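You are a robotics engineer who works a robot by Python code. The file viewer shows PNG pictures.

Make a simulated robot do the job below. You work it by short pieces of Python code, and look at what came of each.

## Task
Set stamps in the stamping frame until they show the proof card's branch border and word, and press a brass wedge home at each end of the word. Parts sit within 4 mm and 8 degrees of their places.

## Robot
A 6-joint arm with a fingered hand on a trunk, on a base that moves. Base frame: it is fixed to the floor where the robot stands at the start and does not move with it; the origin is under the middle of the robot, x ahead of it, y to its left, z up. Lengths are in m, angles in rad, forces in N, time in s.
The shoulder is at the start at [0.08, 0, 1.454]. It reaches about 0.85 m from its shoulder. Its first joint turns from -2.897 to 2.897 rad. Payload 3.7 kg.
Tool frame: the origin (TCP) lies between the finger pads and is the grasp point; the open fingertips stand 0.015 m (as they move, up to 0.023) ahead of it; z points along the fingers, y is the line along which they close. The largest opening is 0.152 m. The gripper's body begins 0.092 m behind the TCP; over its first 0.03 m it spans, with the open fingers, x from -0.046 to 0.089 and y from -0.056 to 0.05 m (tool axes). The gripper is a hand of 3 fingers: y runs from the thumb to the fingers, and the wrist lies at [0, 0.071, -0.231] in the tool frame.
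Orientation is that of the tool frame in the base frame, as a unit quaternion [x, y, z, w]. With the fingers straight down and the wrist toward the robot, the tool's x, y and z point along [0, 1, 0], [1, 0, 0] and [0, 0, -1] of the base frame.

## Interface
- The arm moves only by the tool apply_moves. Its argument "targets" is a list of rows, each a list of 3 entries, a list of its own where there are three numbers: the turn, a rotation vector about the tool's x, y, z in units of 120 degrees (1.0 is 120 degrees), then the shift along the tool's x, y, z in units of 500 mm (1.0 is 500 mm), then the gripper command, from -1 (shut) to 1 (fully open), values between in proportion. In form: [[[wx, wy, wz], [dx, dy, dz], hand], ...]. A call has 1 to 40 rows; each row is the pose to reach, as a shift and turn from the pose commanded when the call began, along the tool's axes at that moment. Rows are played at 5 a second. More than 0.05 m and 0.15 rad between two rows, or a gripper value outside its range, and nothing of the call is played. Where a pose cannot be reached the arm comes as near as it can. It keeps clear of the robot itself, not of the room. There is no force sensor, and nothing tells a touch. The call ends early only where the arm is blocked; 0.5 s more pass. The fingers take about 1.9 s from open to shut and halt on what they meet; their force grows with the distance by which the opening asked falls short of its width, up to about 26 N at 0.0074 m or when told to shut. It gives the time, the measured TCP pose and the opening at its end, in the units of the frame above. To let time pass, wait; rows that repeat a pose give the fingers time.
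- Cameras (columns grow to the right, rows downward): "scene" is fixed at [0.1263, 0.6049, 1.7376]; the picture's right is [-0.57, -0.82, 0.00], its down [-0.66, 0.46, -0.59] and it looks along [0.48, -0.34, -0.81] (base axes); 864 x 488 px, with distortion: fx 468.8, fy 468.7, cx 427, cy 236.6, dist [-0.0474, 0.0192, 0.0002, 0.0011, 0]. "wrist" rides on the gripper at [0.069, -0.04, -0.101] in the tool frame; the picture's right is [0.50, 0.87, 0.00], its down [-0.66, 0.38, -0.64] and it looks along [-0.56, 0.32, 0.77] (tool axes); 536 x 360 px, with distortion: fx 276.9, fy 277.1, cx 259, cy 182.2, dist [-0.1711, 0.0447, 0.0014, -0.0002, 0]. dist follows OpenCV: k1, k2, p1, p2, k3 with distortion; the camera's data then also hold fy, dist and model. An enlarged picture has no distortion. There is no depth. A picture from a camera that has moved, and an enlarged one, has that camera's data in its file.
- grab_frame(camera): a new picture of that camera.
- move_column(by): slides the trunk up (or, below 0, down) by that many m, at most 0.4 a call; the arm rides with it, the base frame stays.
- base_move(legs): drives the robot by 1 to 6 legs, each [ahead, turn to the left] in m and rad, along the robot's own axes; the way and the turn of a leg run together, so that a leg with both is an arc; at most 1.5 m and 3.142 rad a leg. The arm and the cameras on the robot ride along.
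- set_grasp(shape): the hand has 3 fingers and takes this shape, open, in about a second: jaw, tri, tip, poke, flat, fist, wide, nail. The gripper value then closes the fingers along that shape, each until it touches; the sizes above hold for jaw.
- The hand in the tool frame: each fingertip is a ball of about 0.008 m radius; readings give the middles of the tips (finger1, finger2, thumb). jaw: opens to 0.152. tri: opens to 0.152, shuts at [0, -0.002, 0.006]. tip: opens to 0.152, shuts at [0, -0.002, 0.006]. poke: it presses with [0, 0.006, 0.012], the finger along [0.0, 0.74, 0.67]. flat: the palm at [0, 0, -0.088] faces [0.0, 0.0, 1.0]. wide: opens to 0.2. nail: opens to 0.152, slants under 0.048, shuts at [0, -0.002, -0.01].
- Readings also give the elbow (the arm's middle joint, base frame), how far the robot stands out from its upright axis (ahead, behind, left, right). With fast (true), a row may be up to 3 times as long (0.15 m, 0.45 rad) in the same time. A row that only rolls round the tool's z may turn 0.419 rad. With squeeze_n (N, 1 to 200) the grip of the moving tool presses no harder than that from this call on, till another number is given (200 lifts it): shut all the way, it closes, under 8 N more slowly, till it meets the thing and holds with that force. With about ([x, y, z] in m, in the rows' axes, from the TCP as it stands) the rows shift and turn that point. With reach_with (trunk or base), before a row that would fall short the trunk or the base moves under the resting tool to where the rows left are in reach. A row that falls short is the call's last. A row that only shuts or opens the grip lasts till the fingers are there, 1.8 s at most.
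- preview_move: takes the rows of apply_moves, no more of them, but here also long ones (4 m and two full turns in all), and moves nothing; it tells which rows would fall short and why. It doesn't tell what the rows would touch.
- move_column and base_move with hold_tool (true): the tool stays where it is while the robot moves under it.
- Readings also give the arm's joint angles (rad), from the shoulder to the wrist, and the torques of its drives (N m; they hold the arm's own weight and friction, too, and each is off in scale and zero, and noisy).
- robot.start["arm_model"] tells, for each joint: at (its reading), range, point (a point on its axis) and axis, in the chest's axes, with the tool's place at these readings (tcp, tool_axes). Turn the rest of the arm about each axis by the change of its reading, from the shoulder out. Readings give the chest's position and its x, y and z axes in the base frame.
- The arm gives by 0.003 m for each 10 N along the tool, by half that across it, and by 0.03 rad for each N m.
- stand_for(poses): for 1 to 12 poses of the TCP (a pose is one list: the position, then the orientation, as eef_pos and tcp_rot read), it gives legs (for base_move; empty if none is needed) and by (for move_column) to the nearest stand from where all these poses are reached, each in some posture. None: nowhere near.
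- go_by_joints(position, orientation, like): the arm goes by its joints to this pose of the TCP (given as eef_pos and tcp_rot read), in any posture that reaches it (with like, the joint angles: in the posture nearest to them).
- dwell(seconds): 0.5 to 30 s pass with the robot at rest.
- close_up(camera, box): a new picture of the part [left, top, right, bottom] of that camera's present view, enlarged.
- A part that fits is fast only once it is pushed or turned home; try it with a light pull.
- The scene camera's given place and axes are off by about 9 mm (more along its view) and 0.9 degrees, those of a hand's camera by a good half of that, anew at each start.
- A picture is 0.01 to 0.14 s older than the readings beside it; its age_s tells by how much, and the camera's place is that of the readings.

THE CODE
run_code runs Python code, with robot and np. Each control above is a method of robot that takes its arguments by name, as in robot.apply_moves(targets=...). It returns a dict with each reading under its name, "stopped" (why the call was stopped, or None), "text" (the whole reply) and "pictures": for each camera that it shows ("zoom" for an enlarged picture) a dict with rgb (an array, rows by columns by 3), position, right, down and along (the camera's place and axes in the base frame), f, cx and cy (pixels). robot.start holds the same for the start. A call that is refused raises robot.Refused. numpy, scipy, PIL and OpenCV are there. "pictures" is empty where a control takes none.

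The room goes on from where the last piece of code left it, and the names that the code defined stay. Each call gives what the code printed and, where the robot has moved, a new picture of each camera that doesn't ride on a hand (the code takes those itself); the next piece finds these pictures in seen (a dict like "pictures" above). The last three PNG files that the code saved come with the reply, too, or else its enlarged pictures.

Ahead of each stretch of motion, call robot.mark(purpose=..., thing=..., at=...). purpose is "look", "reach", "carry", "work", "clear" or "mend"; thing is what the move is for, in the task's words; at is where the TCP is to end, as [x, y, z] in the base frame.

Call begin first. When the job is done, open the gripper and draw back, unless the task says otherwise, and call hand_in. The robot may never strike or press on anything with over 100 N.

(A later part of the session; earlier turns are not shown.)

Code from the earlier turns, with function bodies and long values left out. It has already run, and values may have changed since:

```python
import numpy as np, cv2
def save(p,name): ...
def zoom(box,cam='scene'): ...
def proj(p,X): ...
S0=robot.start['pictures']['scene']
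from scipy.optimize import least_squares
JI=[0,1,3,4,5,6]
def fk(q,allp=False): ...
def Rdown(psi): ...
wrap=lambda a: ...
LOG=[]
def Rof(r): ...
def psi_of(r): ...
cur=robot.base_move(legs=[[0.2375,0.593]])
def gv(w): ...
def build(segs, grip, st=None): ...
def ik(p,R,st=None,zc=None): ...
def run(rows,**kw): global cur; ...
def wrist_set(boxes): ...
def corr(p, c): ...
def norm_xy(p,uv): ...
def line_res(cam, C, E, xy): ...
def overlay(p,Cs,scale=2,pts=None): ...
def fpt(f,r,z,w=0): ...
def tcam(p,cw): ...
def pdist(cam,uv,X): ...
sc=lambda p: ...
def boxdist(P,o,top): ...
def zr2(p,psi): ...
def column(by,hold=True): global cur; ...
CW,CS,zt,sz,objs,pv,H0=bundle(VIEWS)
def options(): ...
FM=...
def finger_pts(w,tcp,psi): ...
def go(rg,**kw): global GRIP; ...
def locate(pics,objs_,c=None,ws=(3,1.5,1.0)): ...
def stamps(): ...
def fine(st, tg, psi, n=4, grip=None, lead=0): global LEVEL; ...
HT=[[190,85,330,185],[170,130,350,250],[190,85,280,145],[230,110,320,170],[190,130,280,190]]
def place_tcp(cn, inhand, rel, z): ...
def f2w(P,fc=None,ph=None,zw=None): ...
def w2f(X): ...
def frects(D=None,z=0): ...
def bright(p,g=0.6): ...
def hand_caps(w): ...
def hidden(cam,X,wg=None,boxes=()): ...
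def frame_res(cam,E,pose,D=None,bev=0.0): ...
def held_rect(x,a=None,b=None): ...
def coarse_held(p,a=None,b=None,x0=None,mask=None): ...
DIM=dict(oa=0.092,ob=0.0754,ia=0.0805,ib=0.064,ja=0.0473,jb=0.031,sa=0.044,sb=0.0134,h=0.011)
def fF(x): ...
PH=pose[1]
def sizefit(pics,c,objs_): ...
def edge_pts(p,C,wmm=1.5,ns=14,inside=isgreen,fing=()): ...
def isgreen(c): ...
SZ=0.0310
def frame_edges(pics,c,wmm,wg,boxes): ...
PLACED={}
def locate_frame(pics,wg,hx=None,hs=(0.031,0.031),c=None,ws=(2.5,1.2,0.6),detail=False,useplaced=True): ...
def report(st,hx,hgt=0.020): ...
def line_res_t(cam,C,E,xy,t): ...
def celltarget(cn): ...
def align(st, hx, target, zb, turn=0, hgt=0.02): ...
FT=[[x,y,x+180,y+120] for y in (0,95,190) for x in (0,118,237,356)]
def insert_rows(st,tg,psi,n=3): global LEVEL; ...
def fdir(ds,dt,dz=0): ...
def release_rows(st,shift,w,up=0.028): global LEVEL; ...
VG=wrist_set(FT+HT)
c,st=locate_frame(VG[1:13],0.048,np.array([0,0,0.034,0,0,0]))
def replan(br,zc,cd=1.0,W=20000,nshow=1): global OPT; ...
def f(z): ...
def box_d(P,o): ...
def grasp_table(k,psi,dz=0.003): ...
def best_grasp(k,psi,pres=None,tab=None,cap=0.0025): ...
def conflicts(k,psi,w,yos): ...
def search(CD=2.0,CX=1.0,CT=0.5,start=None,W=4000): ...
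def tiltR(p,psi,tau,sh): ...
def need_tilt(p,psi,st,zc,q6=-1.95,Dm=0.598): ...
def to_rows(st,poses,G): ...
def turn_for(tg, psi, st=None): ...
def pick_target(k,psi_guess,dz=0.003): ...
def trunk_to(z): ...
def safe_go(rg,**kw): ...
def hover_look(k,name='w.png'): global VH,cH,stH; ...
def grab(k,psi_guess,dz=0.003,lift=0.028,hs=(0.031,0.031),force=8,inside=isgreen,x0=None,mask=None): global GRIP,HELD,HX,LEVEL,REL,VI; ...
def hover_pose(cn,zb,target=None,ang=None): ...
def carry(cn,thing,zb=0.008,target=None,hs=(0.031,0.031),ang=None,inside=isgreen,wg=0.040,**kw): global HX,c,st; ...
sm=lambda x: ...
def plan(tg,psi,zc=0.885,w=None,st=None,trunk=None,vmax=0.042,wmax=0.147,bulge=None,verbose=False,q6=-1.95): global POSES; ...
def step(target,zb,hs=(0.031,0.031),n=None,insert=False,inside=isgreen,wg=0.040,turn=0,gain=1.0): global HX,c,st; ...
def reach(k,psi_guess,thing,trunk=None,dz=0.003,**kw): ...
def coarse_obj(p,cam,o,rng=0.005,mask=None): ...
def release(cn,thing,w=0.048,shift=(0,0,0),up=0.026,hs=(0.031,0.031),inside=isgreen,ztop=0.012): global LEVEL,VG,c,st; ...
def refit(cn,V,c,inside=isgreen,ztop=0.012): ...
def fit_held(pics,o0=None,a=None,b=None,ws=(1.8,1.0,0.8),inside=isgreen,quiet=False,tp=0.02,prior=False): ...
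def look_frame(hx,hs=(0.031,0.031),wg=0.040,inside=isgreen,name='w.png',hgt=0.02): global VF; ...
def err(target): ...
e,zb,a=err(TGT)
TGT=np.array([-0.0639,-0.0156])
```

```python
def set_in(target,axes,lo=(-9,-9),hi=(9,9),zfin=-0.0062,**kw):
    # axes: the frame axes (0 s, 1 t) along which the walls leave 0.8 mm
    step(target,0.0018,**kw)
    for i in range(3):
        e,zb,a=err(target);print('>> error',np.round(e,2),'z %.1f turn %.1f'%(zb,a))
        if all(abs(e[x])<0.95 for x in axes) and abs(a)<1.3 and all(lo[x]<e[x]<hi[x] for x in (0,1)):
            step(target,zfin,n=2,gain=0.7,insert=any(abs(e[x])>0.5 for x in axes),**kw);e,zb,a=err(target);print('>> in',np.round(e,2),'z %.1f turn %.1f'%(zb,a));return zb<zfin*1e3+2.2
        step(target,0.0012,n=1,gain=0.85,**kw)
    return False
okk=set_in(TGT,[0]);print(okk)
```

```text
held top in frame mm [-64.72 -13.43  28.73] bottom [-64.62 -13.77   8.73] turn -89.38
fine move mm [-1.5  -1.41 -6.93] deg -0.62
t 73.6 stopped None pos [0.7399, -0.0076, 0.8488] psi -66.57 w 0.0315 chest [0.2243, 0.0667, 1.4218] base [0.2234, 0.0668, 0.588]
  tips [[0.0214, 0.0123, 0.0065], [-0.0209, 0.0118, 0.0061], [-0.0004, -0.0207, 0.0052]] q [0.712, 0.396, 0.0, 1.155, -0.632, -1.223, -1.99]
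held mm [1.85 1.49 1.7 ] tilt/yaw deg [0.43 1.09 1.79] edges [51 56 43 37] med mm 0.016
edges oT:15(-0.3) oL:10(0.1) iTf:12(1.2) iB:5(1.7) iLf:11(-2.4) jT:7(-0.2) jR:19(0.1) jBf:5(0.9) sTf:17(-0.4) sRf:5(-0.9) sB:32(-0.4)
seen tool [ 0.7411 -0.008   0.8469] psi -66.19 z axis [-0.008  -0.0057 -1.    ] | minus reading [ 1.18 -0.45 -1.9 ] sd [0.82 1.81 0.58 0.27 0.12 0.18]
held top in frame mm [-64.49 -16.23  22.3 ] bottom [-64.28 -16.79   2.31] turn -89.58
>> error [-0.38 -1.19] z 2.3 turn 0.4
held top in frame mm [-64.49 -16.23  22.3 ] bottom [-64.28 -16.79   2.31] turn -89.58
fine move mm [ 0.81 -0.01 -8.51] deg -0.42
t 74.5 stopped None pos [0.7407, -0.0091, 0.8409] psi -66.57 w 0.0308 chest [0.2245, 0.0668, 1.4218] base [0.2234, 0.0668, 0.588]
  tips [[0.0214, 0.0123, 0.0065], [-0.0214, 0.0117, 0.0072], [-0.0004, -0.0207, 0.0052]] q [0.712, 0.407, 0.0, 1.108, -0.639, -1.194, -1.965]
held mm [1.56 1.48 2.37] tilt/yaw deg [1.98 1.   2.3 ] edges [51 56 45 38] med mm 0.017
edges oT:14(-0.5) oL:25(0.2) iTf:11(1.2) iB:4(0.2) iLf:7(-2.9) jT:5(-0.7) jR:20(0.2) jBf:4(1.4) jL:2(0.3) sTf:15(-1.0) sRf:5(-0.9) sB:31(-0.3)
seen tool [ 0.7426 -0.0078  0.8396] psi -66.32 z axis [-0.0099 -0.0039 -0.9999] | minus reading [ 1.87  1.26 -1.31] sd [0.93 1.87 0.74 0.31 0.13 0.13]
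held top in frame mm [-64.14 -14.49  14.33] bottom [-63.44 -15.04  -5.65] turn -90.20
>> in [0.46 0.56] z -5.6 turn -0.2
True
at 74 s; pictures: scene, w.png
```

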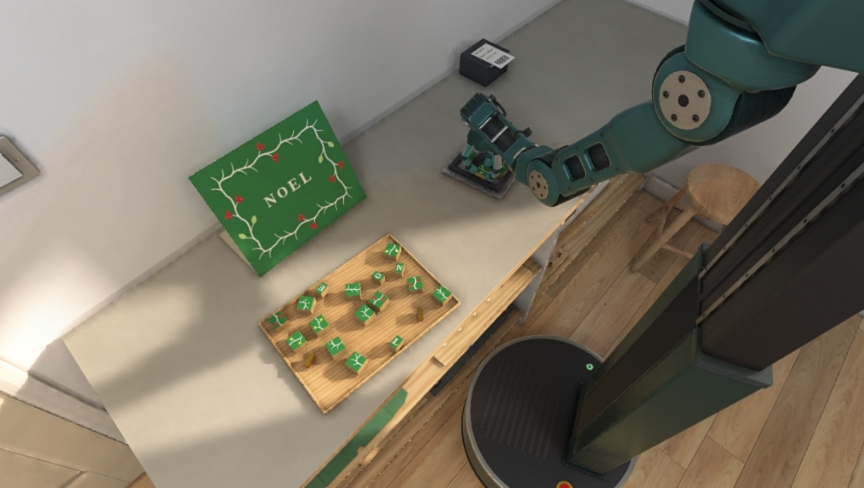

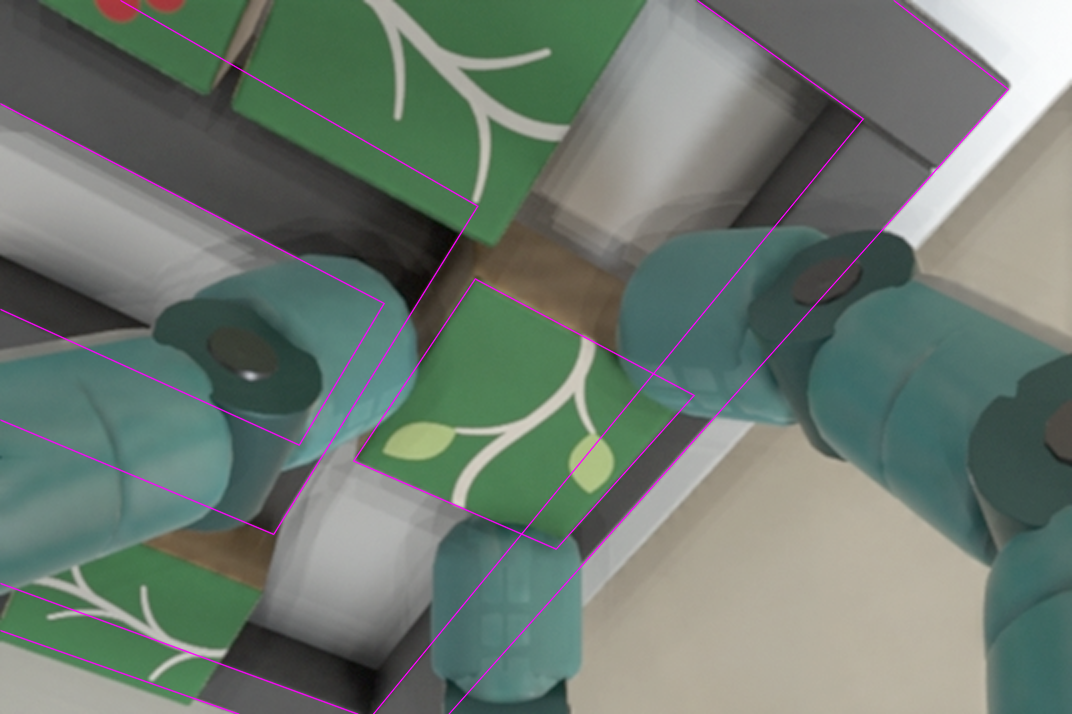

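```python
release('L1','leaf stamp')
replan(-1,1.42,1.2,nshow=1);replan(-1,1.42,2.5,nshow=1)
```

```text
held top in frame mm [-64.14 -14.49  14.33] bottom [-63.44 -15.04  -5.65] turn -90.20
t 76.6 stopped None pos [0.74, -0.0089, 0.8654] psi -66.68 w 0.0468 chest [0.2244, 0.0667, 1.4218] base [0.2234, 0.0668, 0.588]
  tips [[0.0278, 0.0155, 0.0057], [-0.0275, 0.016, 0.0055], [-0.0002, -0.0322, 0.0063]] q [0.712, 0.393, 0.0, 1.227, -0.618, -1.278, -2.03]
edges oT:15(-0.9) oL:27(0.8) iTf:18(0.7) iRf:14(-0.0) iB:5(0.7) iLf:34(-1.5) jT:12(-0.2) jR:17(0.2) jBf:2(1.1) jL:1(0.3) sTf:28(-0.3) sRf:6(-1.1) sB:34(-0.5)
seen tool [ 0.7421 -0.0083  0.8642] psi -66.41 z axis [-0.0083 -0.0034 -1.    ] | minus reading [ 2.09  0.57 -1.2 ] sd [1.31 1.27 0.6  0.22 0.21 0.17]
fit 0.7401 -0.0073 z 0.8350 ang -68.44 edges [69 70 77 69] med mm 0.038
L1 placed at mm [-64.16 -14.88] turn -0.1 free fit [-64.14 -14.92  12.08]
13.357490589876281
   ('T2', 10, -70, -90, -1, -1, False, 1.1, '1.42-1.45', '1.10-1.37')
   ('T3', 15, 12, -90, -1, -1, False, 2.5, '1.24-1.48', '1.10-1.33')
   ('TR', 11, 13, -90, -1, -1, False, 2.5, '1.17-1.48', '1.10-1.30')
   ('L2', 12, -24, 0, -1, 1, False, 2.5, '1.28-1.48', '1.12-1.47')
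   ('B3', 5, 62, -90, 1, -1, False, 2.5, '1.12-1.48', '1.11-1.45')
   ('R2', 1, -52, 0, -1, 1, True, 1.5, '1.30-1.47', '1.10-1.35')
   ('BR', 18, 111, -90, 1, -1, False, 2.5, '1.17-1.48', '1.10-1.42')
   ('TL', 13, 0, -90, -1, -1, True, 2.5, '1.16-1.43', '1.13-1.41')
   ('R1', 4, 8, 0, -1, 1, True, 2.5, '1.10-1.22', '1.10-1.38')
   ('BL', 3, 136, 0, 1, 1, True, 0.2, '1.13-1.23', '1.18-1.48')
18.557490589876284
   ('T2', 10, -70, -90, -1, -1, False, 1.1, '1.42-1.45', '1.10-1.37')
   ('T3', 15, 12, -90, -1, -1, False, 2.5, '1.24-1.48', '1.10-1.33')
   ('TR', 11, 13, -90, -1, -1, False, 2.5, '1.17-1.48', '1.10-1.30')
   ('L2', 12, -24, 0, -1, 1, False, 2.5, '1.28-1.48', '1.12-1.47')
   ('B3', 5, 62, -90, 1, -1, False, 2.5, '1.12-1.48', '1.11-1.45')
   ('BR', 18, 111, -90, 1, -1, False, 2.5, '1.17-1.48', '1.10-1.42')
   ('R1', 4, 8, 0, -1, 1, False, 2.5, '1.10-1.22', '1.10-1.38')
   ('TL', 13, 90, 0, 1, 1, True, 2.5, '1.10-1.47', '1.10-1.44')
   ('BL', 3, 136, 0, 1, 1, True, 0.2, '1.13-1.23', '1.18-1.48')
   ('R2', 1, -52, 0, -1, 1, True, 1.5, '1.30-1.47', '1.10-1.35')
at 77 s; pictures: scene, rel.png
```

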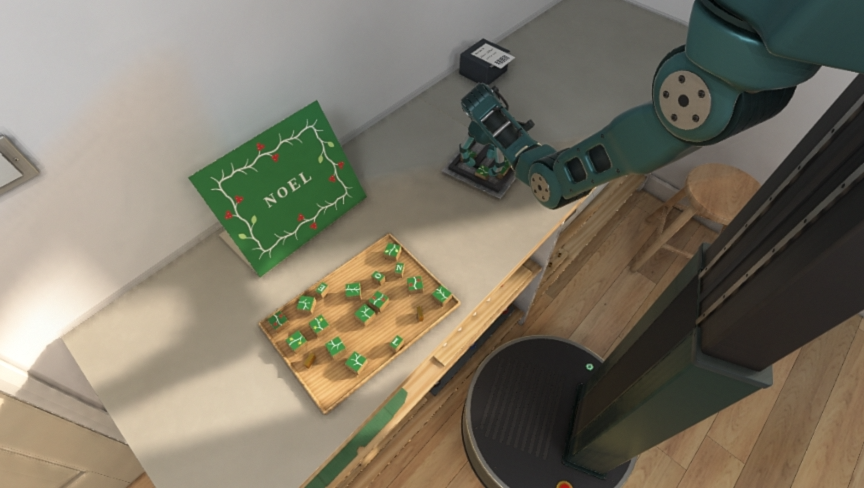

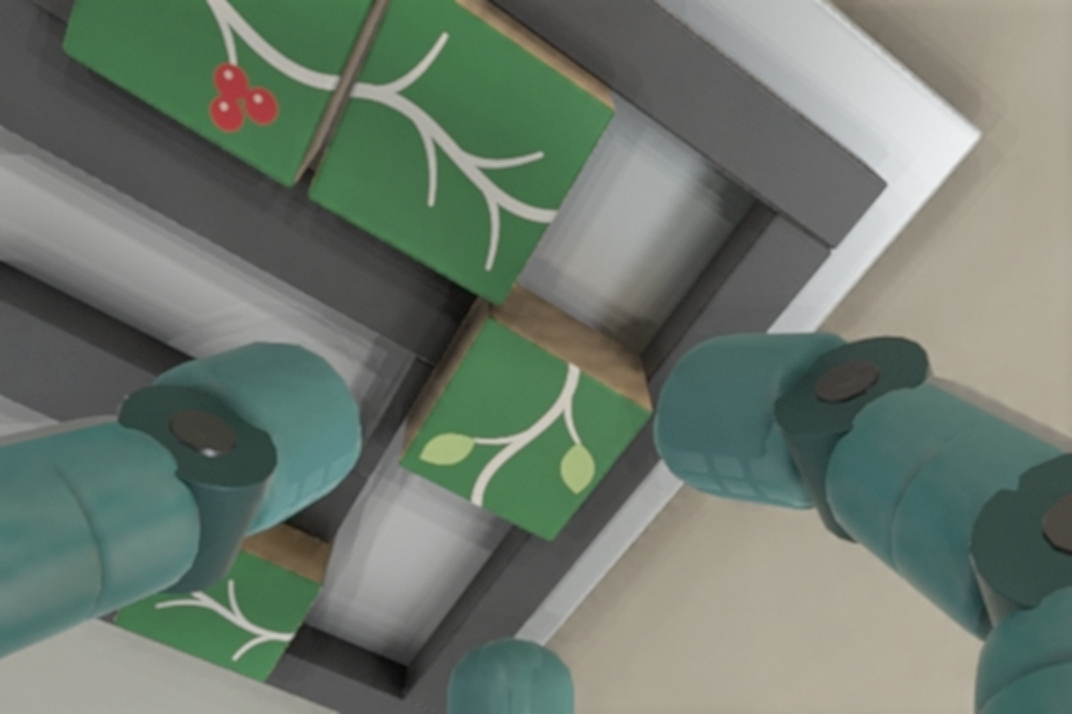

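```python
reach(10,-70,'berry stamp',q6=-1.97)
```

```text
grasp 10 offsets [ 0.002 -0.006  0.049  2.   ] margins {5: 1.2, 10: 2.1, 11: 1.2}
turn -2 bulge 0.00 max lean 0 (end need 0) step 0.043 0.004 rows 15 maxD 0.567 qmin [-0.38  0.23  0.97 -0.71 -1.95 -2.04] qmax [ 0.71  0.52  1.53 -0.59 -1.28 -1.05] maxdq 0.14
t 80.0 stopped None pos [0.5798, 0.4231, 0.8585] psi -69.13 w 0.0481 chest [0.224, 0.0672, 1.4218] base [0.2233, 0.0668, 0.588]
  tips [[0.0278, 0.0155, 0.0057], [-0.0275, 0.016, 0.0055], [0.0004, -0.0323, 0.0057]] q [-0.375, 0.522, 0.0, 0.976, -0.592, -1.876, -1.044]
seen tool [0.5813 0.4234 0.8585] psi -69.15 z axis [ 0.0046  0.0037 -1.    ] | minus reading [ 1.4998  0.2567 -0.0398] | stamps {5: 91, 10: 104, 11: 103, 2: 97, 8: 143, 6: 11, 7: 23, 18: 3, 3: 44, 9: 54, 13: 16, 4: 47} med 0.08
fit 0.5794 0.4142 z 0.8319 ang 19.14 edges [24 34 29 17] med mm 0.018
  moved by mm -0.0 -0.0 deg 0.0
at 80 s; pictures: scene, w.png
```

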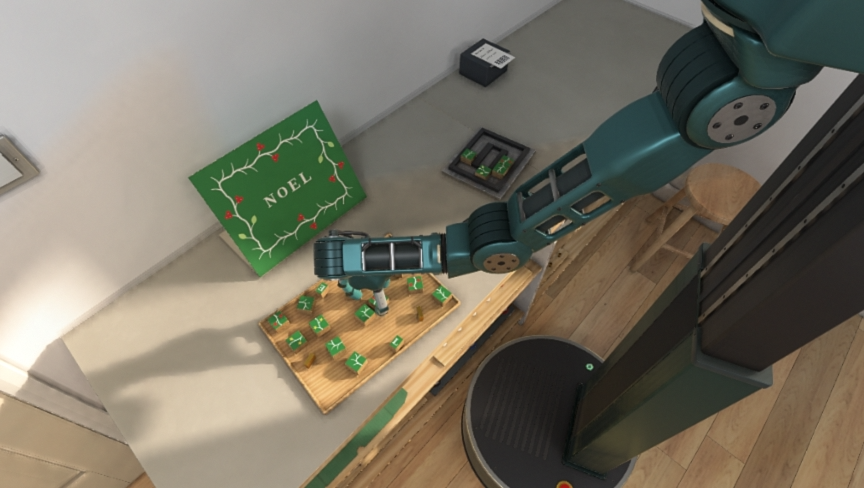

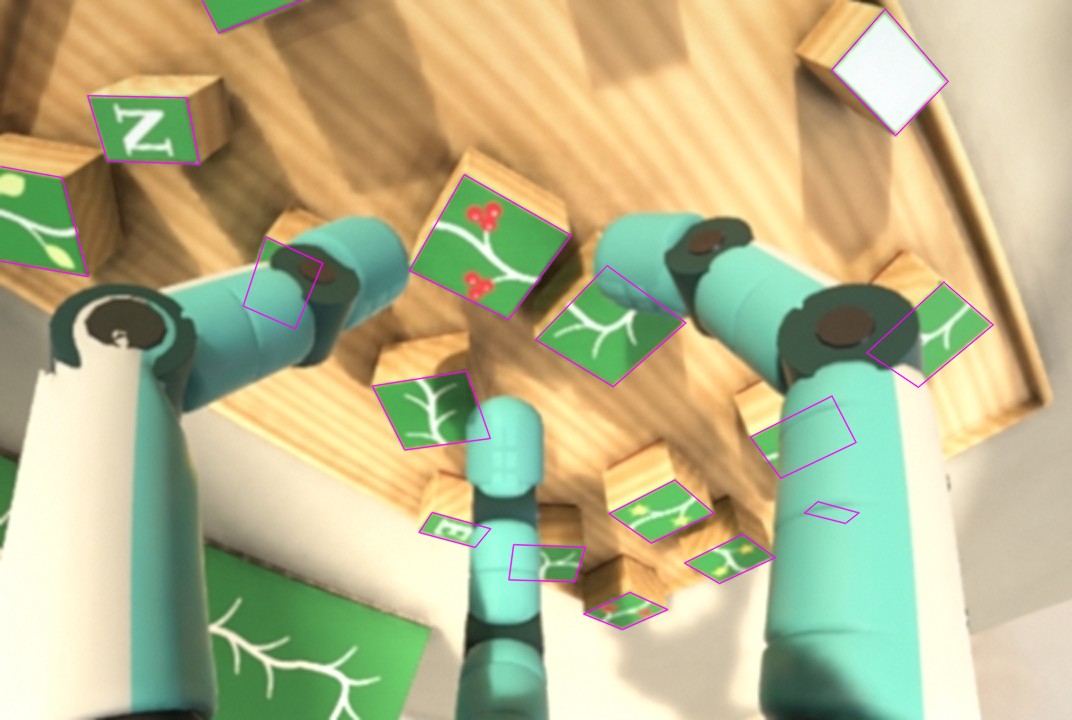

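```python
def carry(cn,thing,zb=0.011,target=None,hs=(0.031,0.031),ang=None,inside=isgreen,wg=0.040,down_to=None,**kw):
    global c,st,HX
    tg,ps=hover_pose(cn,zb,target,ang);robot.mark(purpose='carry',thing=thing,at=[float(tg[0]),float(tg[1]),float(tg[2]-zb-0.006)])
    dz=0 if down_to is None else cur['chest position'][2]-down_to
    safe_go(plan(tg+[0,0,dz],ps,zc=0.89,**kw))
    if dz: column(tg[2]-cur['eef_pos'][2],hold=False)
    c,st,HX=look_frame(HX,hs,wg=wg,inside=inside)
grab(10,-70,force=6,lift=0.026)
assert abs(HX[2]-0.0025)<0.002 and 0.029<cur['grip_width']<0.040
ARMOFF=np.array([-0.0012,0.0003,0.0015])
TGT=np.array([0.0008,0.0478]);carry('T2','berry stamp',zb=0.013,target=TGT,down_to=1.295)
```

```text
grasp 10 offsets [ 0.002 -0.006  0.049  2.   ] margins {5: 1.2, 10: 2.1, 11: 1.2}
down mm [ -2.18  -2.88 -23.54] deg 0.29
t 83.1 stopped None pos [0.5781, 0.4201, 0.8618] psi -68.68 w 0.0345 chest [0.2242, 0.067, 1.4218] base [0.2234, 0.0668, 0.588]
  tips [[0.0205, 0.0117, 0.006], [-0.0231, 0.0134, 0.0059], [0.0003, -0.0243, 0.0064]] q [-0.377, 0.501, 0.0, 1.033, -0.6, -1.899, -1.07]
held mm [ 0.8  -2.71  2.87] tilt/yaw deg [0.4  2.07 5.41] edges [28 77 26 47] med mm 0.007
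design heading minus hand heading -5.4
turn 6 bulge 0.00 max lean 5 (end need 0) step 0.042 0.046 rows 20 maxD 0.574 qmin [-0.38  0.28  0.9  -0.71 -1.95 -2.25] qmax [ 0.76  0.69  1.5  -0.55 -1.17 -1.08] maxdq 0.17
t 87.5 stopped None pos [0.8208, -0.0424, 0.989] psi -63.18 w 0.0343 chest [0.2244, 0.0666, 1.4218] base [0.2234, 0.0668, 0.588]
  tips [[0.0205, 0.0117, 0.006], [-0.0231, 0.0134, 0.0059], [0.0003, -0.0243, 0.0064]] q [0.763, 0.695, 0.0, 1.154, -0.552, -1.407, -2.255]
t 89.5 stopped None pos [0.8207, -0.0444, 0.8609] psi -63.18 w 0.0341 chest [0.2237, 0.0664, 1.2927] base [0.2234, 0.0668, 0.588]
  tips [[0.0205, 0.0117, 0.006], [-0.0231, 0.0134, 0.0059], [0.0003, -0.0243, 0.0064]] q [0.764, 0.695, 0.0, 1.154, -0.552, -1.405, -2.255]
held mm [ 0.92 -2.55  2.74] tilt/yaw deg [0.17 1.65 4.97] edges [31 77 22 49] med mm 0.015
edges oT:56(-0.6) oR:13(0.2) oB:10(-0.2) oL:15(0.5) iTf:37(0.8) iBf:4(-0.6) iLf:14(-2.0) jT:23(-0.1)
seen tool [ 0.8222 -0.0431  0.8589] psi -63.13 z axis [-0.0051 -0.0144 -0.9999] | minus reading [ 1.53  1.26 -2.  ] sd [1.66 1.39 0.7  0.32 0.26 0.12]
held top in frame mm [ 2.1  47.49 33.29] bottom [ 2.42 46.72 13.31] turn -89.70
at 90 s; pictures: scene, w.png
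```

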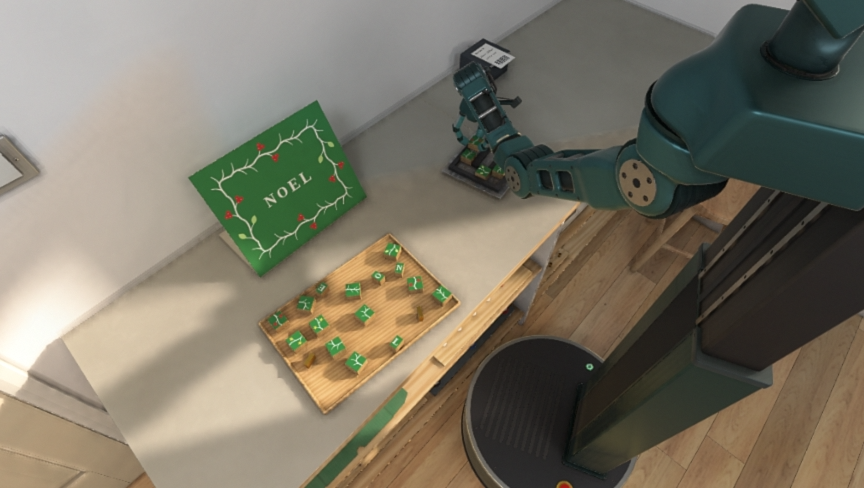

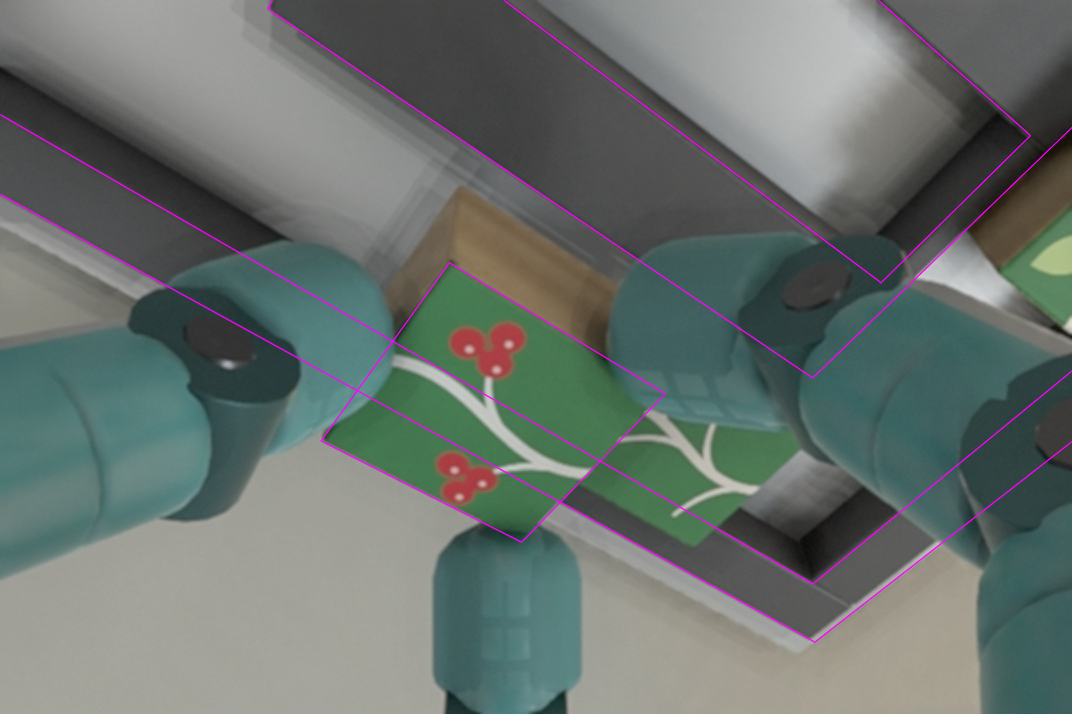

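```python
okk=set_in(TGT,[1],lo=(-2,-9),zfin=-0.005);print(okk)
```

```text
held top in frame mm [ 2.1  47.49 33.29] bottom [ 2.42 46.72 13.31] turn -89.70
fine move mm [  0.3    1.79 -11.51] deg -0.30
t 90.8 stopped None pos [0.8236, -0.0425, 0.8552] psi -63.29 w 0.0198 chest [0.2235, 0.0666, 1.2927] base [0.2234, 0.0668, 0.588]
  tips [[0.0192, 0.0101, 0.0061], [-0.0148, 0.0083, 0.0074], [0.0003, -0.0156, 0.0057]] q [0.757, 0.696, 0.0, 1.122, -0.565, -1.377, -2.225]
held mm [ 0.04 -2.59  2.67] tilt/yaw deg [0.09 1.71 6.87] edges [ 0 69  0  0] med mm 0.092
edges oT:56(-0.2) oR:12(0.2) oB:5(-0.1) oL:14(0.5) iTf:37(0.2) iRf:7(-1.5) iBf:4(0.1) iLf:9(-1.6) jT:24(0.7) sTf:2(-0.3)
seen tool [ 0.827  -0.0423  0.8514] psi -63.19 z axis [-0.0079 -0.0169 -0.9998] | minus reading [ 3.38  0.2  -3.83] sd [1.55 1.66 0.66 0.36 0.23 0.13]
held top in frame mm [ 3.03 53.09 25.82] bottom [ 3.34 52.23  5.84] turn -91.67
>> error [2.54 4.43] z 5.8 turn -1.7
held top in frame mm [ 3.03 53.09 25.82] bottom [ 3.34 52.23  5.84] turn -91.67
fine move mm [-4.48  0.5  -4.64] deg 1.67
t 92.0 stopped None pos [0.8239, -0.0419, 0.8557] psi -61.52 w 0.0051 chest [0.2239, 0.0676, 1.294] base [0.2234, 0.0668, 0.588]
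  tips [[0.018, 0.0103, 0.0053], [-0.0047, 0.0038, 0.0077], [0.0003, -0.0079, 0.0063]] q [0.761, 0.674, 0.0, 1.164, -0.546, -1.363, -2.258]
held mm [ 0.09 -1.13  2.6 ] tilt/yaw deg [0.01 1.76 8.11] edges [ 0 58  2  0] med mm 0.007
edges oT:58(-0.4) oR:11(0.2) oB:7(-0.1) oL:15(0.4) iTf:37(0.8) iRf:1(-1.3) iBf:4(-0.2) iLf:11(-2.4) jT:9(-0.2)
seen tool [ 0.8252 -0.0407  0.8528] psi -61.54 z axis [ 0.0176 -0.0239 -0.9996] | minus reading [ 1.28  1.16 -2.91] sd [1.61 1.45 0.68 0.32 0.24 0.12]
held top in frame mm [-0.5  51.9  27.31] bottom [ 0.11 51.44  7.32] turn -91.27
>> error [-0.69  3.64] z 7.3 turn -1.3
held top in frame mm [-0.5  51.9  27.31] bottom [ 0.11 51.44  7.32] turn -91.27
fine move mm [-2.72 -1.82 -6.12] deg 1.27
t 92.5 stopped None pos [0.8237, -0.0421, 0.8553] psi -59.74 w 0.005 chest [0.2216, 0.0682, 1.2935] base [0.2234, 0.0668, 0.588]
  tips [[0.0172, 0.0101, 0.0062], [-0.0047, 0.0038, 0.0077], [0.0003, -0.0079, 0.0063]] q [0.763, 0.667, 0.0, 1.171, -0.538, -1.342, -2.283]
held mm [-0.44 -0.36  2.43] tilt/yaw deg [-0.11  1.85  9.24] edges [ 0 55  2  0] med mm 0.009
edges oT:58(-0.6) oR:11(0.5) oB:8(-0.1) oL:15(0.3) iTf:37(0.7) iRf:7(-0.4) iBf:4(-0.2) iLf:14(-2.4) jT:9(-3.0)
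seen tool [ 0.8244 -0.0407  0.8528] psi -60.35 z axis [ 0.0251 -0.027  -0.9993] | minus reading [ 0.75  1.39 -2.5 ] sd [1.73 1.56 0.7  0.34 0.25 0.13]
held top in frame mm [-1.62 51.68 27.47] bottom [-0.93 51.3   7.48] turn -91.21
>> error [-1.73  3.5 ] z 7.5 turn -1.2
held top in frame mm [-1.62 51.68 27.47] bottom [-0.93 51.3   7.48] turn -91.21
fine move mm [-2.26 -2.61 -6.28] deg 1.21
t 92.9 stopped None pos [0.8235, -0.043, 0.8543] psi -58.56 w 0.0057 chest [0.2226, 0.0691, 1.2944] base [0.2234, 0.0668, 0.588]
  tips [[0.0176, 0.0103, 0.0061], [-0.0047, 0.0038, 0.0077], [0.0005, -0.0065, 0.0051]] q [0.768, 0.658, 0.0, 1.182, -0.525, -1.326, -2.3]
held mm [-0.98  0.27  2.27] tilt/yaw deg [-0.24  1.94 10.89] edges [ 0 53  2  0] med mm 0.010
edges oT:60(-0.6) oR:10(0.3) oB:9(-0.0) oL:4(2.3) iTf:36(0.7) iRf:2(-1.1) iBf:4(-0.4) iLf:18(0.0) jT:10(-0.1)
seen tool [ 0.8247 -0.0418  0.8521] psi -58.75 z axis [ 0.0351 -0.0242 -0.9991] | minus reading [ 1.16  1.19 -2.22] sd [1.66 1.36 0.76 0.3  0.24 0.12]
held top in frame mm [-1.25 51.93 26.91] bottom [-0.57 51.72  6.92] turn -91.26
False
at 93 s; pictures: scene, w.png
```

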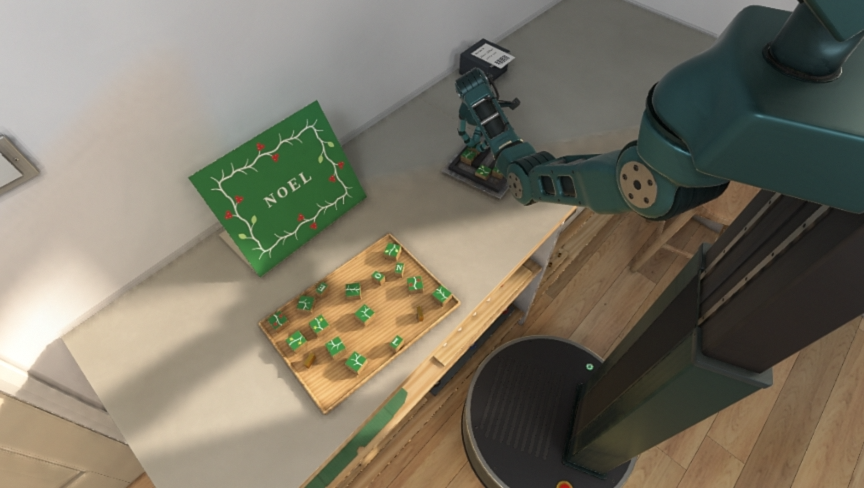

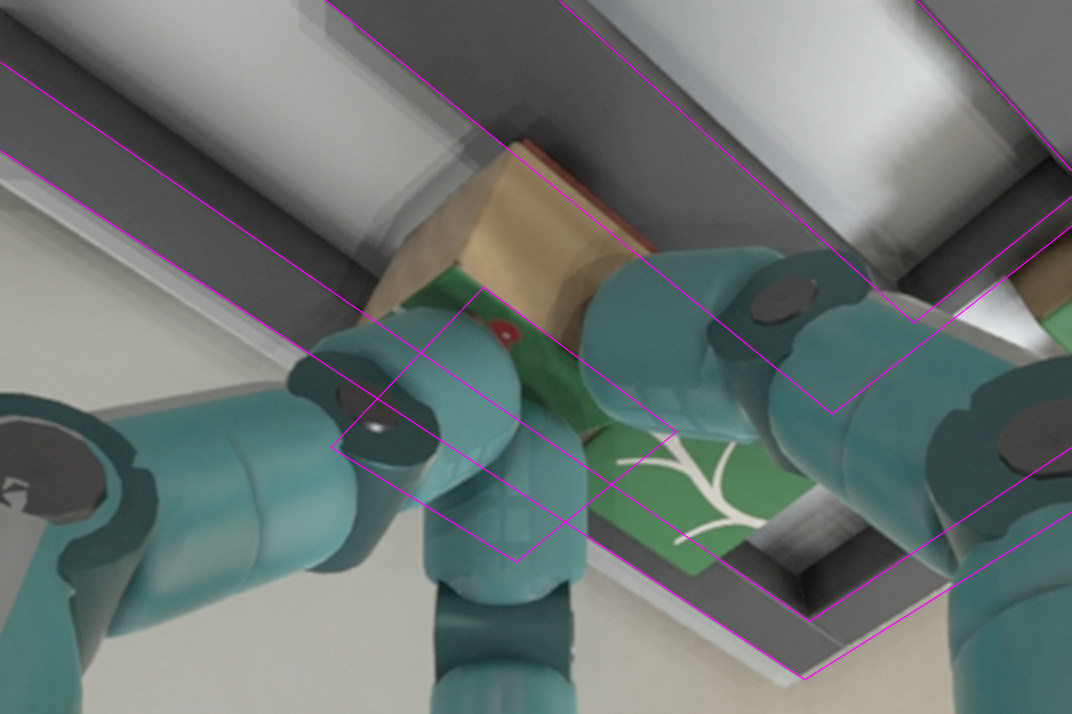

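```python
for r_ in LOG[-6:]: print(r_['clock'],r_['eef_pos'],r_['joint torques'],r_['joint angles'],r_['stopped'])
print(cur['text'])
u,v=proj(sc(S0),f2w([0,0.0478,0.01]));save(bright(zoom([u-45,v-28,u+45,v+28]),0.7),'s.png')
save(cv2.resize(bright(zoom([190,80,330,200],'wrist'),0.7)['rgb'],None,fx=2,fy=2,interpolation=cv2.INTER_CUBIC),'w.png')
def jac(q):
    J=[];T=fk(q)
    for i in range(6):
        d=np.zeros(6);d[i]=1e-5;J.append((fk(q+d)[:3,3]-T[:3,3])/1e-5)
    return np.array(J).T
q=np.array(cur['joint angles'])[JI];dt=(np.array(cur['joint torques'])-np.array(LOG[-5]['joint torques']))[JI]
print('force estimate',np.linalg.lstsq(jac(q).T,dt,rcond=None)[0],dt)
```

```text
87.5 [0.8208, -0.0424, 0.989] [0.37, 11.35, -1.05, 4.49, -0.68, 0.38, 0.12] [0.763, 0.695, 0.0, 1.154, -0.552, -1.407, -2.255] None
89.5 [0.8207, -0.0444, 0.8609] [-0.29, 10.61, -0.95, 4.04, -0.63, 0.39, 0.15] [0.764, 0.695, 0.0, 1.154, -0.552, -1.405, -2.255] None
90.8 [0.8236, -0.0425, 0.8552] [0.3, 5.29, -0.74, 1.66, -0.14, -0.72, -0.1] [0.757, 0.696, 0.0, 1.122, -0.565, -1.377, -2.225] None
92.0 [0.8239, -0.0419, 0.8557] [2.51, 0.28, -0.79, -1.39, -0.14, -1.93, -0.5] [0.761, 0.674, 0.0, 1.164, -0.546, -1.363, -2.258] None
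92.5 [0.8237, -0.0421, 0.8553] [4.77, -5.24, -0.91, -4.3, -0.1, -2.57, -0.76] [0.763, 0.667, 0.0, 1.171, -0.538, -1.342, -2.283] None
92.9 [0.8235, -0.043, 0.8543] [7.94, -9.37, -0.73, -7.06, -0.49, -3.34, -1.07] [0.768, 0.658, 0.0, 1.182, -0.525, -1.326, -2.3] None
clock: 92.9
eef_pos: [0.8235, -0.043, 0.8543]
tcp_rot: [-0.271, 0.962, -0.014, 0.015]
grip_width: 0.0057
shape: jaw
fingertips: [[0.0176, 0.0103, 0.0061], [-0.0047, 0.0038, 0.0077], [0.0005, -0.0065, 0.0051]]
joint angles: [0.768, 0.658, 0.0, 1.182, -0.525, -1.326, -2.3]
joint torques: [7.94, -9.37, -0.73, -7.06, -0.49, -3.34, -1.07]
elbow: [0.5239, 0.0657, 1.0432]
joints allow a turn about the tool's z of: [1.047, -0.524]
trunk travel left (down, up): [-0.653, 0.187]
robot x, y, heading: [0.2234, 0.0668, 0.588]
stands out: [0.49, 0.268, 0.304, 0.477]
chest position: [0.2226, 0.0691, 1.2944]
chest axes: [[0.8336, 0.5523, 0.0012], [-0.5523, 0.8336, -0.0032], [-0.0027, 0.002, 1.0]]
force estimate [-14.4302  -3.8513 -30.3169] [  8.23 -19.98 -11.1    0.14  -3.73  -1.22]
at 93 s; pictures: s.png, w.png
```

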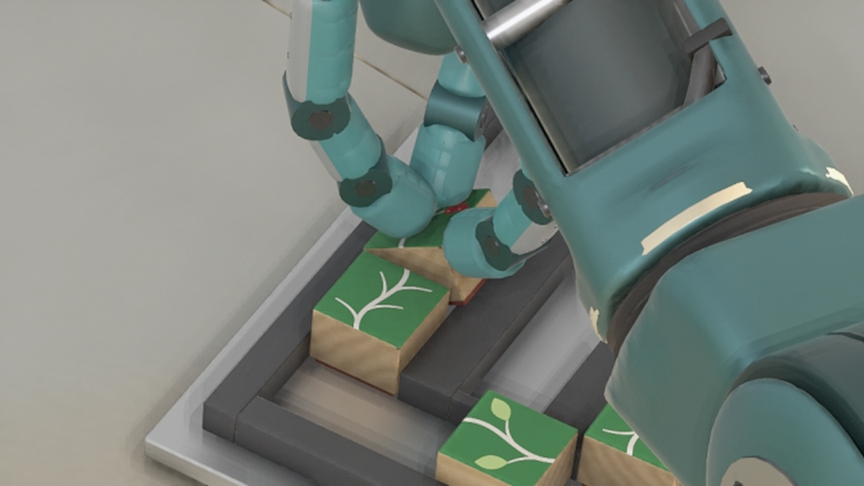

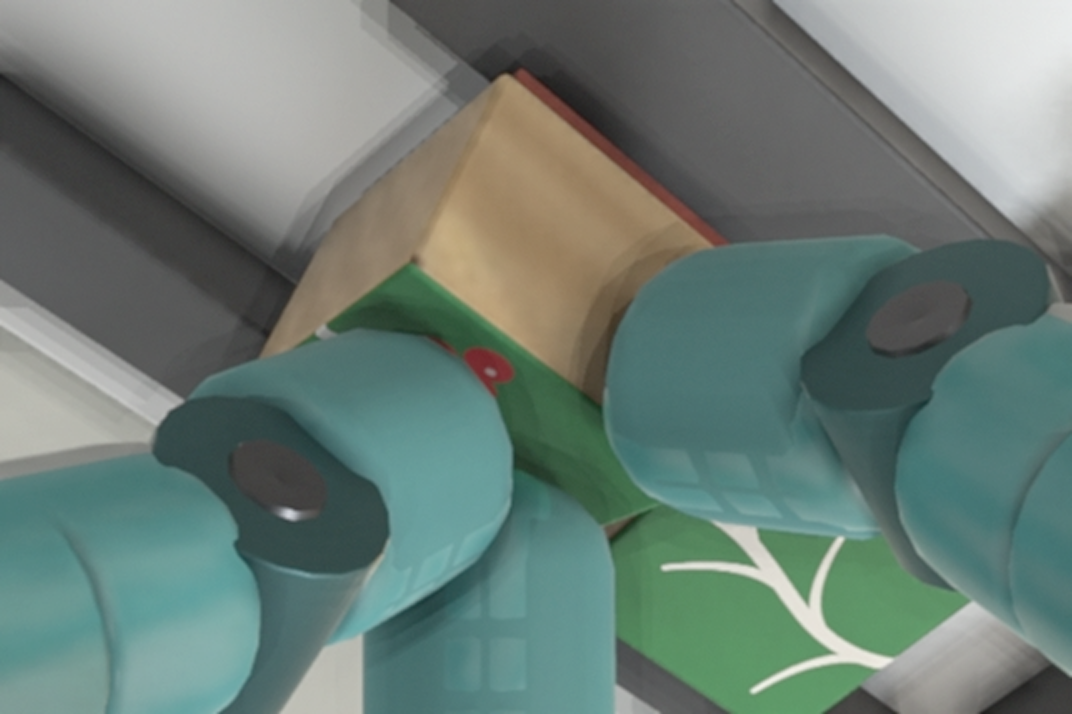

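```python
robot.mark(purpose='mend',thing='berry stamp',at=[0.8225,-0.0435,0.878])
R0=Rdown(np.radians(-59.3));b=np.array([0.011,0.003,0.0215])
rows=[[[0,0,0],list(map(float,R0.T@(b+[0,0,z])/0.5)),gv(w)] for z,w in [(0,0.025),(0.008,0.028),(0.018,0.04),(0.024,0.05)]]
run(rows);GRIP=gv(0.05)
VM=wrist_set(FT+HT);c,st=locate_frame(VM[1:13],0.05,np.array([0,0,0.028,0,0,0]))
save(bright(zoom([u-45,v-28,u+45,v+28]),0.7),'s.png')
ZM=zoom([180,50,320,170],'wrist');save(cv2.resize(bright(ZM,0.7)['rgb'],None,fx=2,fy=2,interpolation=cv2.INTER_CUBIC),'w.png')
```

```text
t 94.2 stopped None pos [0.8218, -0.0408, 0.8767] psi -59.26 w 0.0468 chest [0.2236, 0.0665, 1.2926] base [0.2233, 0.0668, 0.588]
  tips [[0.0283, 0.0159, 0.0064], [-0.0269, 0.0155, 0.0055], [-0.0002, -0.0334, 0.0064]] q [0.764, 0.695, 0.0, 1.216, -0.518, -1.429, -2.344]
edges oT:55(-0.5) oR:11(0.0) oB:12(0.0) oL:26(0.4) iTf:35(0.8) iBf:4(-0.5) iLf:14(-1.9) jT:3(-1.0) sTf:1(3.4)
seen tool [ 0.8228 -0.0405  0.8739] psi -59.05 z axis [-0.008  -0.0044 -1.    ] | minus reading [ 1.01  0.27 -2.76] sd [1.33 2.46 1.06 0.59 0.25 0.14]
at 94 s; pictures: scene, s.png, w.png
```

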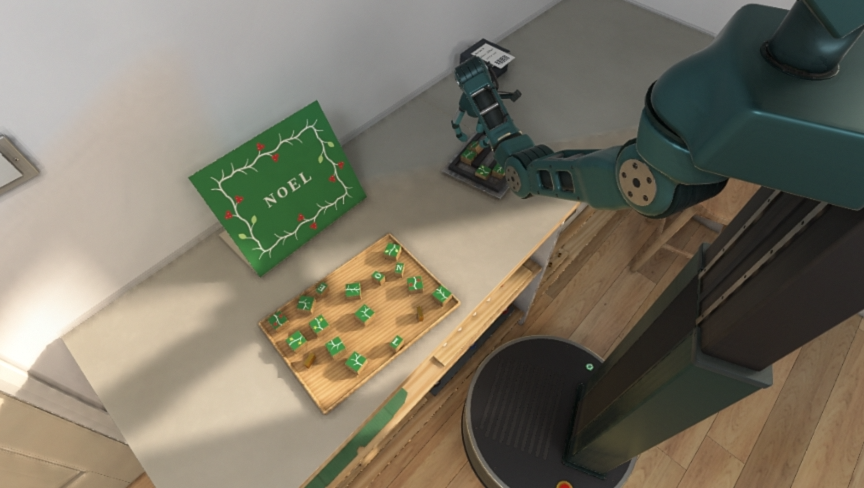

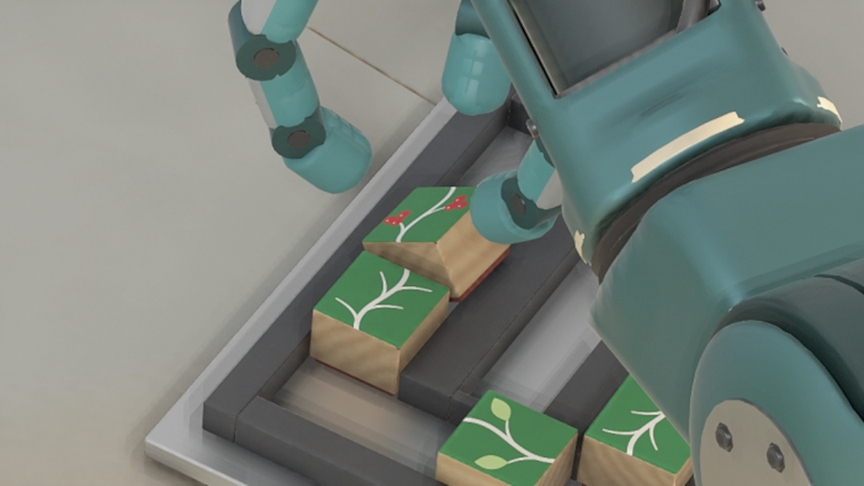

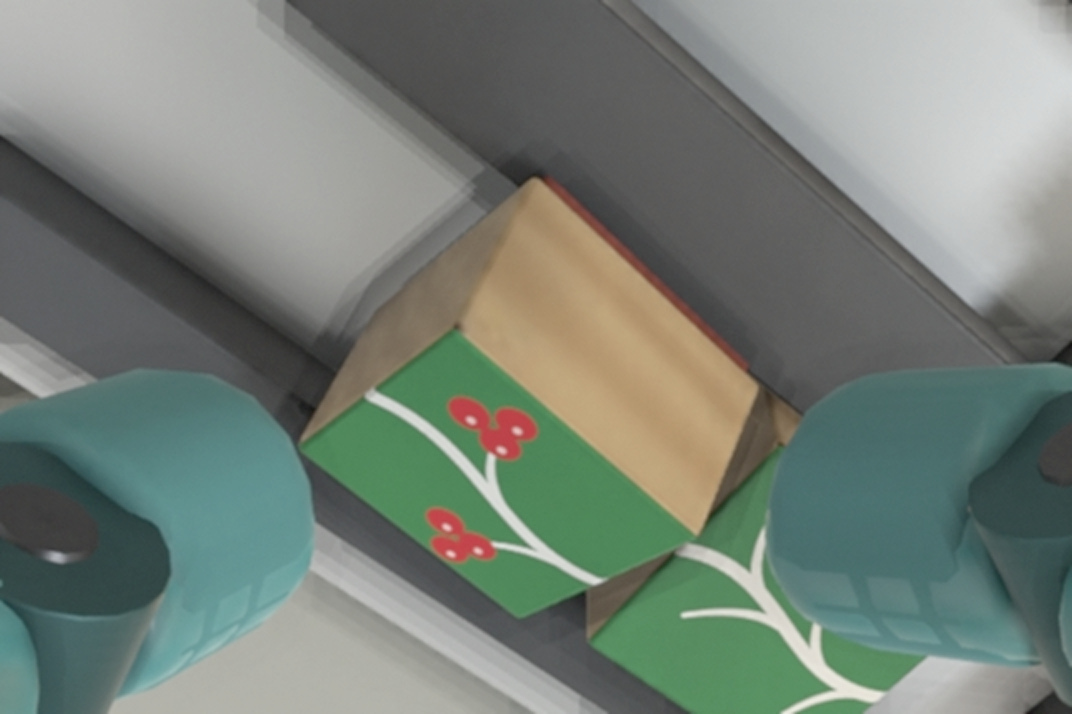

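```python
SM=zoom([u-45,v-28,u+45,v+28])
def body(x,P):
    return f2w(np.asarray(P)@cv2.Rodrigues(np.array(x[3:6]))[0].T+x[:3])
h=0.0155
obs=[((h,-h,0),(456,326)),((-h,-h,0),(699,534)),((-h,h,0),(520,617)),((h,h,0),(301,441)),((h,-h,-0.02),(537,178)),((-h,-h,-0.02),(757,380))]
obs_s=[((h,h,0),(418,187)),((-h,h,0),(364,242)),((-h,-h,0),(437,241))]
cam=corr(ZM,c)
def ff(x): return np.r_[np.concatenate([pdist(cam,(np.array(uv)+.5)/2-.5,body(x,P)) for P,uv in obs])/0.0002,np.concatenate([pdist(sc(SM),uv,body(x,P)+[0.0014,-0.0016,0]) for P,uv in obs_s])/0.0008]
r=least_squares(ff,[0,0.052,0.02,-0.4,0,0],x_scale=0.001);xT=r.x;print(xT[:3]*1e3,np.degrees(xT[3:]),np.round(r.fun,1))
for nm,P in dict(top_far=(0,h,0),top_near=(0,-h,0),wood_far=(0,h,-0.02),wood_near=(0,-h,-0.02),foot_far=(0,0.013,-0.0235),foot_near=(0,-0.013,-0.0235)).items(): print(nm,np.round(w2f(body(xT,P))*1e3,1))
for nm,uv in [('foot R',(547,177)),('foot L',(747,364))]:
    for zf in (-0.023,-0.024):
        r=least_squares(lambda y:pdist(cam,(np.array(uv)+.5)/2-.5,body(xT,(y[0],y[1],zf))),[0,-0.013]);print(nm,zf,r.x*1e3,w2f(body(xT,(r.x[0],r.x[1],zf)))*1e3)
print(DIM)
```

```text
[ 2.7518 52.5051 15.0935] [-30.3229   0.737   -4.1201] [-0.  -0.6 -0.2 -0.7  0.5  0.1 -0.7 -0.9 -0.7  2.5 -0.3  0.9 -0.4 -2.2 -0.7 -0.6  2.6  1.1 -0.1  1.  -0.8  0.2  1.2 -0.7 -0.3  1.  -0.9]
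top_far [ 3.8 65.8  7.3]
top_near [ 1.7 39.2 22.9]
wood_far [  3.1  55.8 -10. ]
wood_near [ 1.1 29.1  5.7]
foot_far [  2.9  51.9 -11.8]
foot_near [ 1.2 29.5  1.4]
foot R -0.023 [ 13.6528 -13.1993] [14.7989 28.5718  1.9907]
foot R -0.024 [ 13.3599 -12.2188] [14.54   28.9329  0.6306]
foot L -0.023 [-14.3312 -13.3457] [-13.1216  30.4568   1.8878]
foot L -0.024 [-14.8748 -12.3665] [-13.6308  30.8347   0.5267]
{'oa': np.float64(0.0919153515047416), 'ob': np.float64(0.0753514067505596), 'ia': np.float64(0.08022687598335879), 'ib': np.float64(0.06415681008658883), 'ja': np.float64(0.04764346160637516), 'jb': np.float64(0.031445652612212216), 'sa': np.float64(0.04397589208081976), 'sb': np.float64(0.01349864322708737), 'h': np.float64(0.011460173392421575)}
at 94 s; pictures: 678_zoom.png
```

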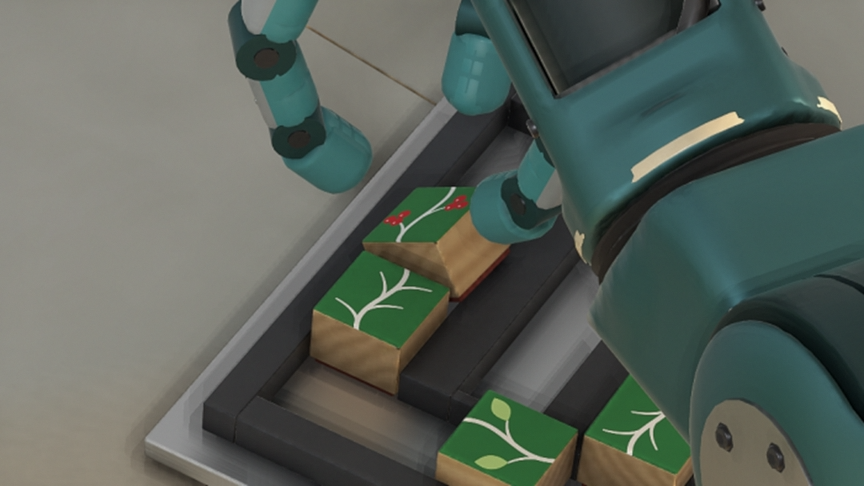

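```python
def tip_tool(f_,w): return fpt(f_,w/2+FM[f_][0],FM[f_][1])
def tcp_for_tip(f_,P,psi,w=None,tip=None): return f2w(P)-Rdown(np.radians(psi))@(tip if tip is not None else tip_tool(f_,w))
def placed_margins(tcp,psi,w,skip=()):
    out={}
    for f_,P,rho in finger_pts(w,tcp,psi):
        for n,o in PLACED.items():
            d=boxdist(P,o,o['z'])-rho
            if d<0.008 and n not in skip: out[f_+'-'+n]=round(float(d*1e3),1)
    return out
def fit_tip(f_,w,show_=False):
    box=dict(f1=(0,0),th=(0,0))[f_];cam0=tcam(VM[0],CW);u0=proj(cam0,tip_tool(f_,w));p=tcam(zoom([u0[0]-45,u0[1]-35,u0[0]+45,u0[1]+35],'wrist'),CW)
    im=cv2.GaussianBlur(p['rgb'].astype(np.float32),(0,0),1);X=tip_tool(f_,w);cc=proj(p,X);Rp=FM[f_][2]/((X-p['position'])@p['along'])*p['f'];pts=[]
    for a in np.radians(np.arange(135,250,5) if f_=='f1' else np.arange(-75,35,5)):
        s=np.arange(0.5*Rp,1.5*Rp,0.5);P=cc+s[:,None]*[np.cos(a),np.sin(a)];pr=cv2.remap(im,P[:,0].astype(np.float32)[None],P[:,1].astype(np.float32)[None],cv2.INTER_LINEAR)[0].T
        m=(pr[1]>pr[0]*1.15)&(pr[2]>pr[0]*1.12)&(pr[2]>0.82*pr[1])
        if m[:4].all() and not m.all(): pts.append(P[np.argmin(m)])
    r=least_squares(lambda x:[(np.linalg.norm(pdist(p,uv,fpt(f_,x[0],x[1])))-0.0115)/0.0002 for uv in pts],[np.linalg.norm(X[:2]),X[2]],x_scale=0.001,loss='soft_l1')
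    print(f_,'tip r,z',r.x,'model',np.linalg.norm(X[:2]),X[2],len(pts),'rms %.2f'%(np.std(r.fun)*0.2));return fpt(f_,*r.x)
psM=-50;wM=0.074
for P_ in ([0.005,0.0175,0.030],[0.005,0.0185,0.0155],[0.005,0.0255,0.0126]):
    t_=tcp_for_tip('f1',P_,psM,wM);print(t_,placed_margins(t_,psM,wM),[np.round(w2f(p[1][0])*1e3) for p in finger_pts(wM,t_,psM)],ik(t_,Rdown(np.radians(psM))))
t_=tcp_for_tip('f1',[0.005,0.0165,0.034],psM,wM);print(t_-cur['eef_pos'])
robot.mark(purpose='mend',thing='berry stamp',at=list(map(float,tcp_for_tip('f1',[0.005,0.0255,0.0126],psM,wM))))
d=t_-np.array(cur['eef_pos']);rows,_=build([(0,3,[d[0],d[1],0],wrap(psM-psi_of(cur))),(1,4,[0,0,d[2]],0)],[(0,2,GRIP,gv(wM))]);run(rows);GRIP=gv(wM)
VM=wrist_set(FT+HT);c,st=locate_frame(VM[1:13],wM,np.array([0,0,0.015,0,0,0]),hs=(0.04,0.04));tipM=fit_tip('f1',wM)
print('f1 in frame',w2f(np.array(st['eef_pos'])+Rof(st)@tipM)*1e3)
save(cv2.resize(bright(zoom([150,40,400,220],'wrist'),0.7)['rgb'],None,fx=2,fy=2,interpolation=cv2.INTER_CUBIC),'w.png')
```

```text
[ 0.8409 -0.0516  0.8552] {} [array([ 5., 17., 30.]), array([-20.,  93.,  30.]), array([59., 77., 29.])] (array([ 0.7952,  0.7306,  1.0646, -0.4305, -1.2408, -2.4558]), np.float64(0.556572517988907))
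[ 0.8419 -0.0513  0.8407] {} [array([ 5., 18., 15.]), array([-20.,  94.,  15.]), array([59., 78., 15.])] (array([ 0.7942,  0.7303,  1.0103, -0.4396, -1.1917, -2.4302]), np.float64(0.5628890851814318))
[ 0.8484 -0.0487  0.8378] {} [array([ 5., 26., 13.]), array([-20., 101.,  13.]), array([59., 85., 12.])] (array([ 0.7868,  0.7551,  0.9502, -0.4497, -1.1631, -2.4067]), np.float64(0.5694015222648185))
[ 0.0182 -0.0112 -0.0175]
t 95.7 stopped None pos [0.8402, -0.054, 0.8591] psi -50.01 w 0.0727 chest [0.2236, 0.0665, 1.2926] base [0.2234, 0.0668, 0.588]
  tips [[0.0386, 0.0205, 0.006], [-0.039, 0.0227, 0.0069], [0.0002, -0.0445, 0.0061]] q [0.799, 0.726, 0.0, 1.086, -0.426, -1.25, -2.466]
edges oT:56(-0.7) oR:5(3.7) oB:26(0.0) oL:21(1.1) iTf:18(0.8) iBf:6(-0.8) iLf:25(-0.3) jT:8(-1.1) jRf:9(2.9) jL:2(2.4) sR:6(-0.2) sBf:26(-0.4)
seen tool [ 0.8416 -0.0527  0.8563] psi -49.68 z axis [ 0.0001  0.004  -1.    ] | minus reading [ 1.44  1.33 -2.81] sd [1.19 0.78 0.76 0.15 0.19 0.09]
f1 tip r,z [0.0486 0.0035] model 0.045899999999999996 0.0023 23 rms 0.10
f1 in frame [ 5.9364 15.135  29.8547]
at 96 s; pictures: scene, w.png
```

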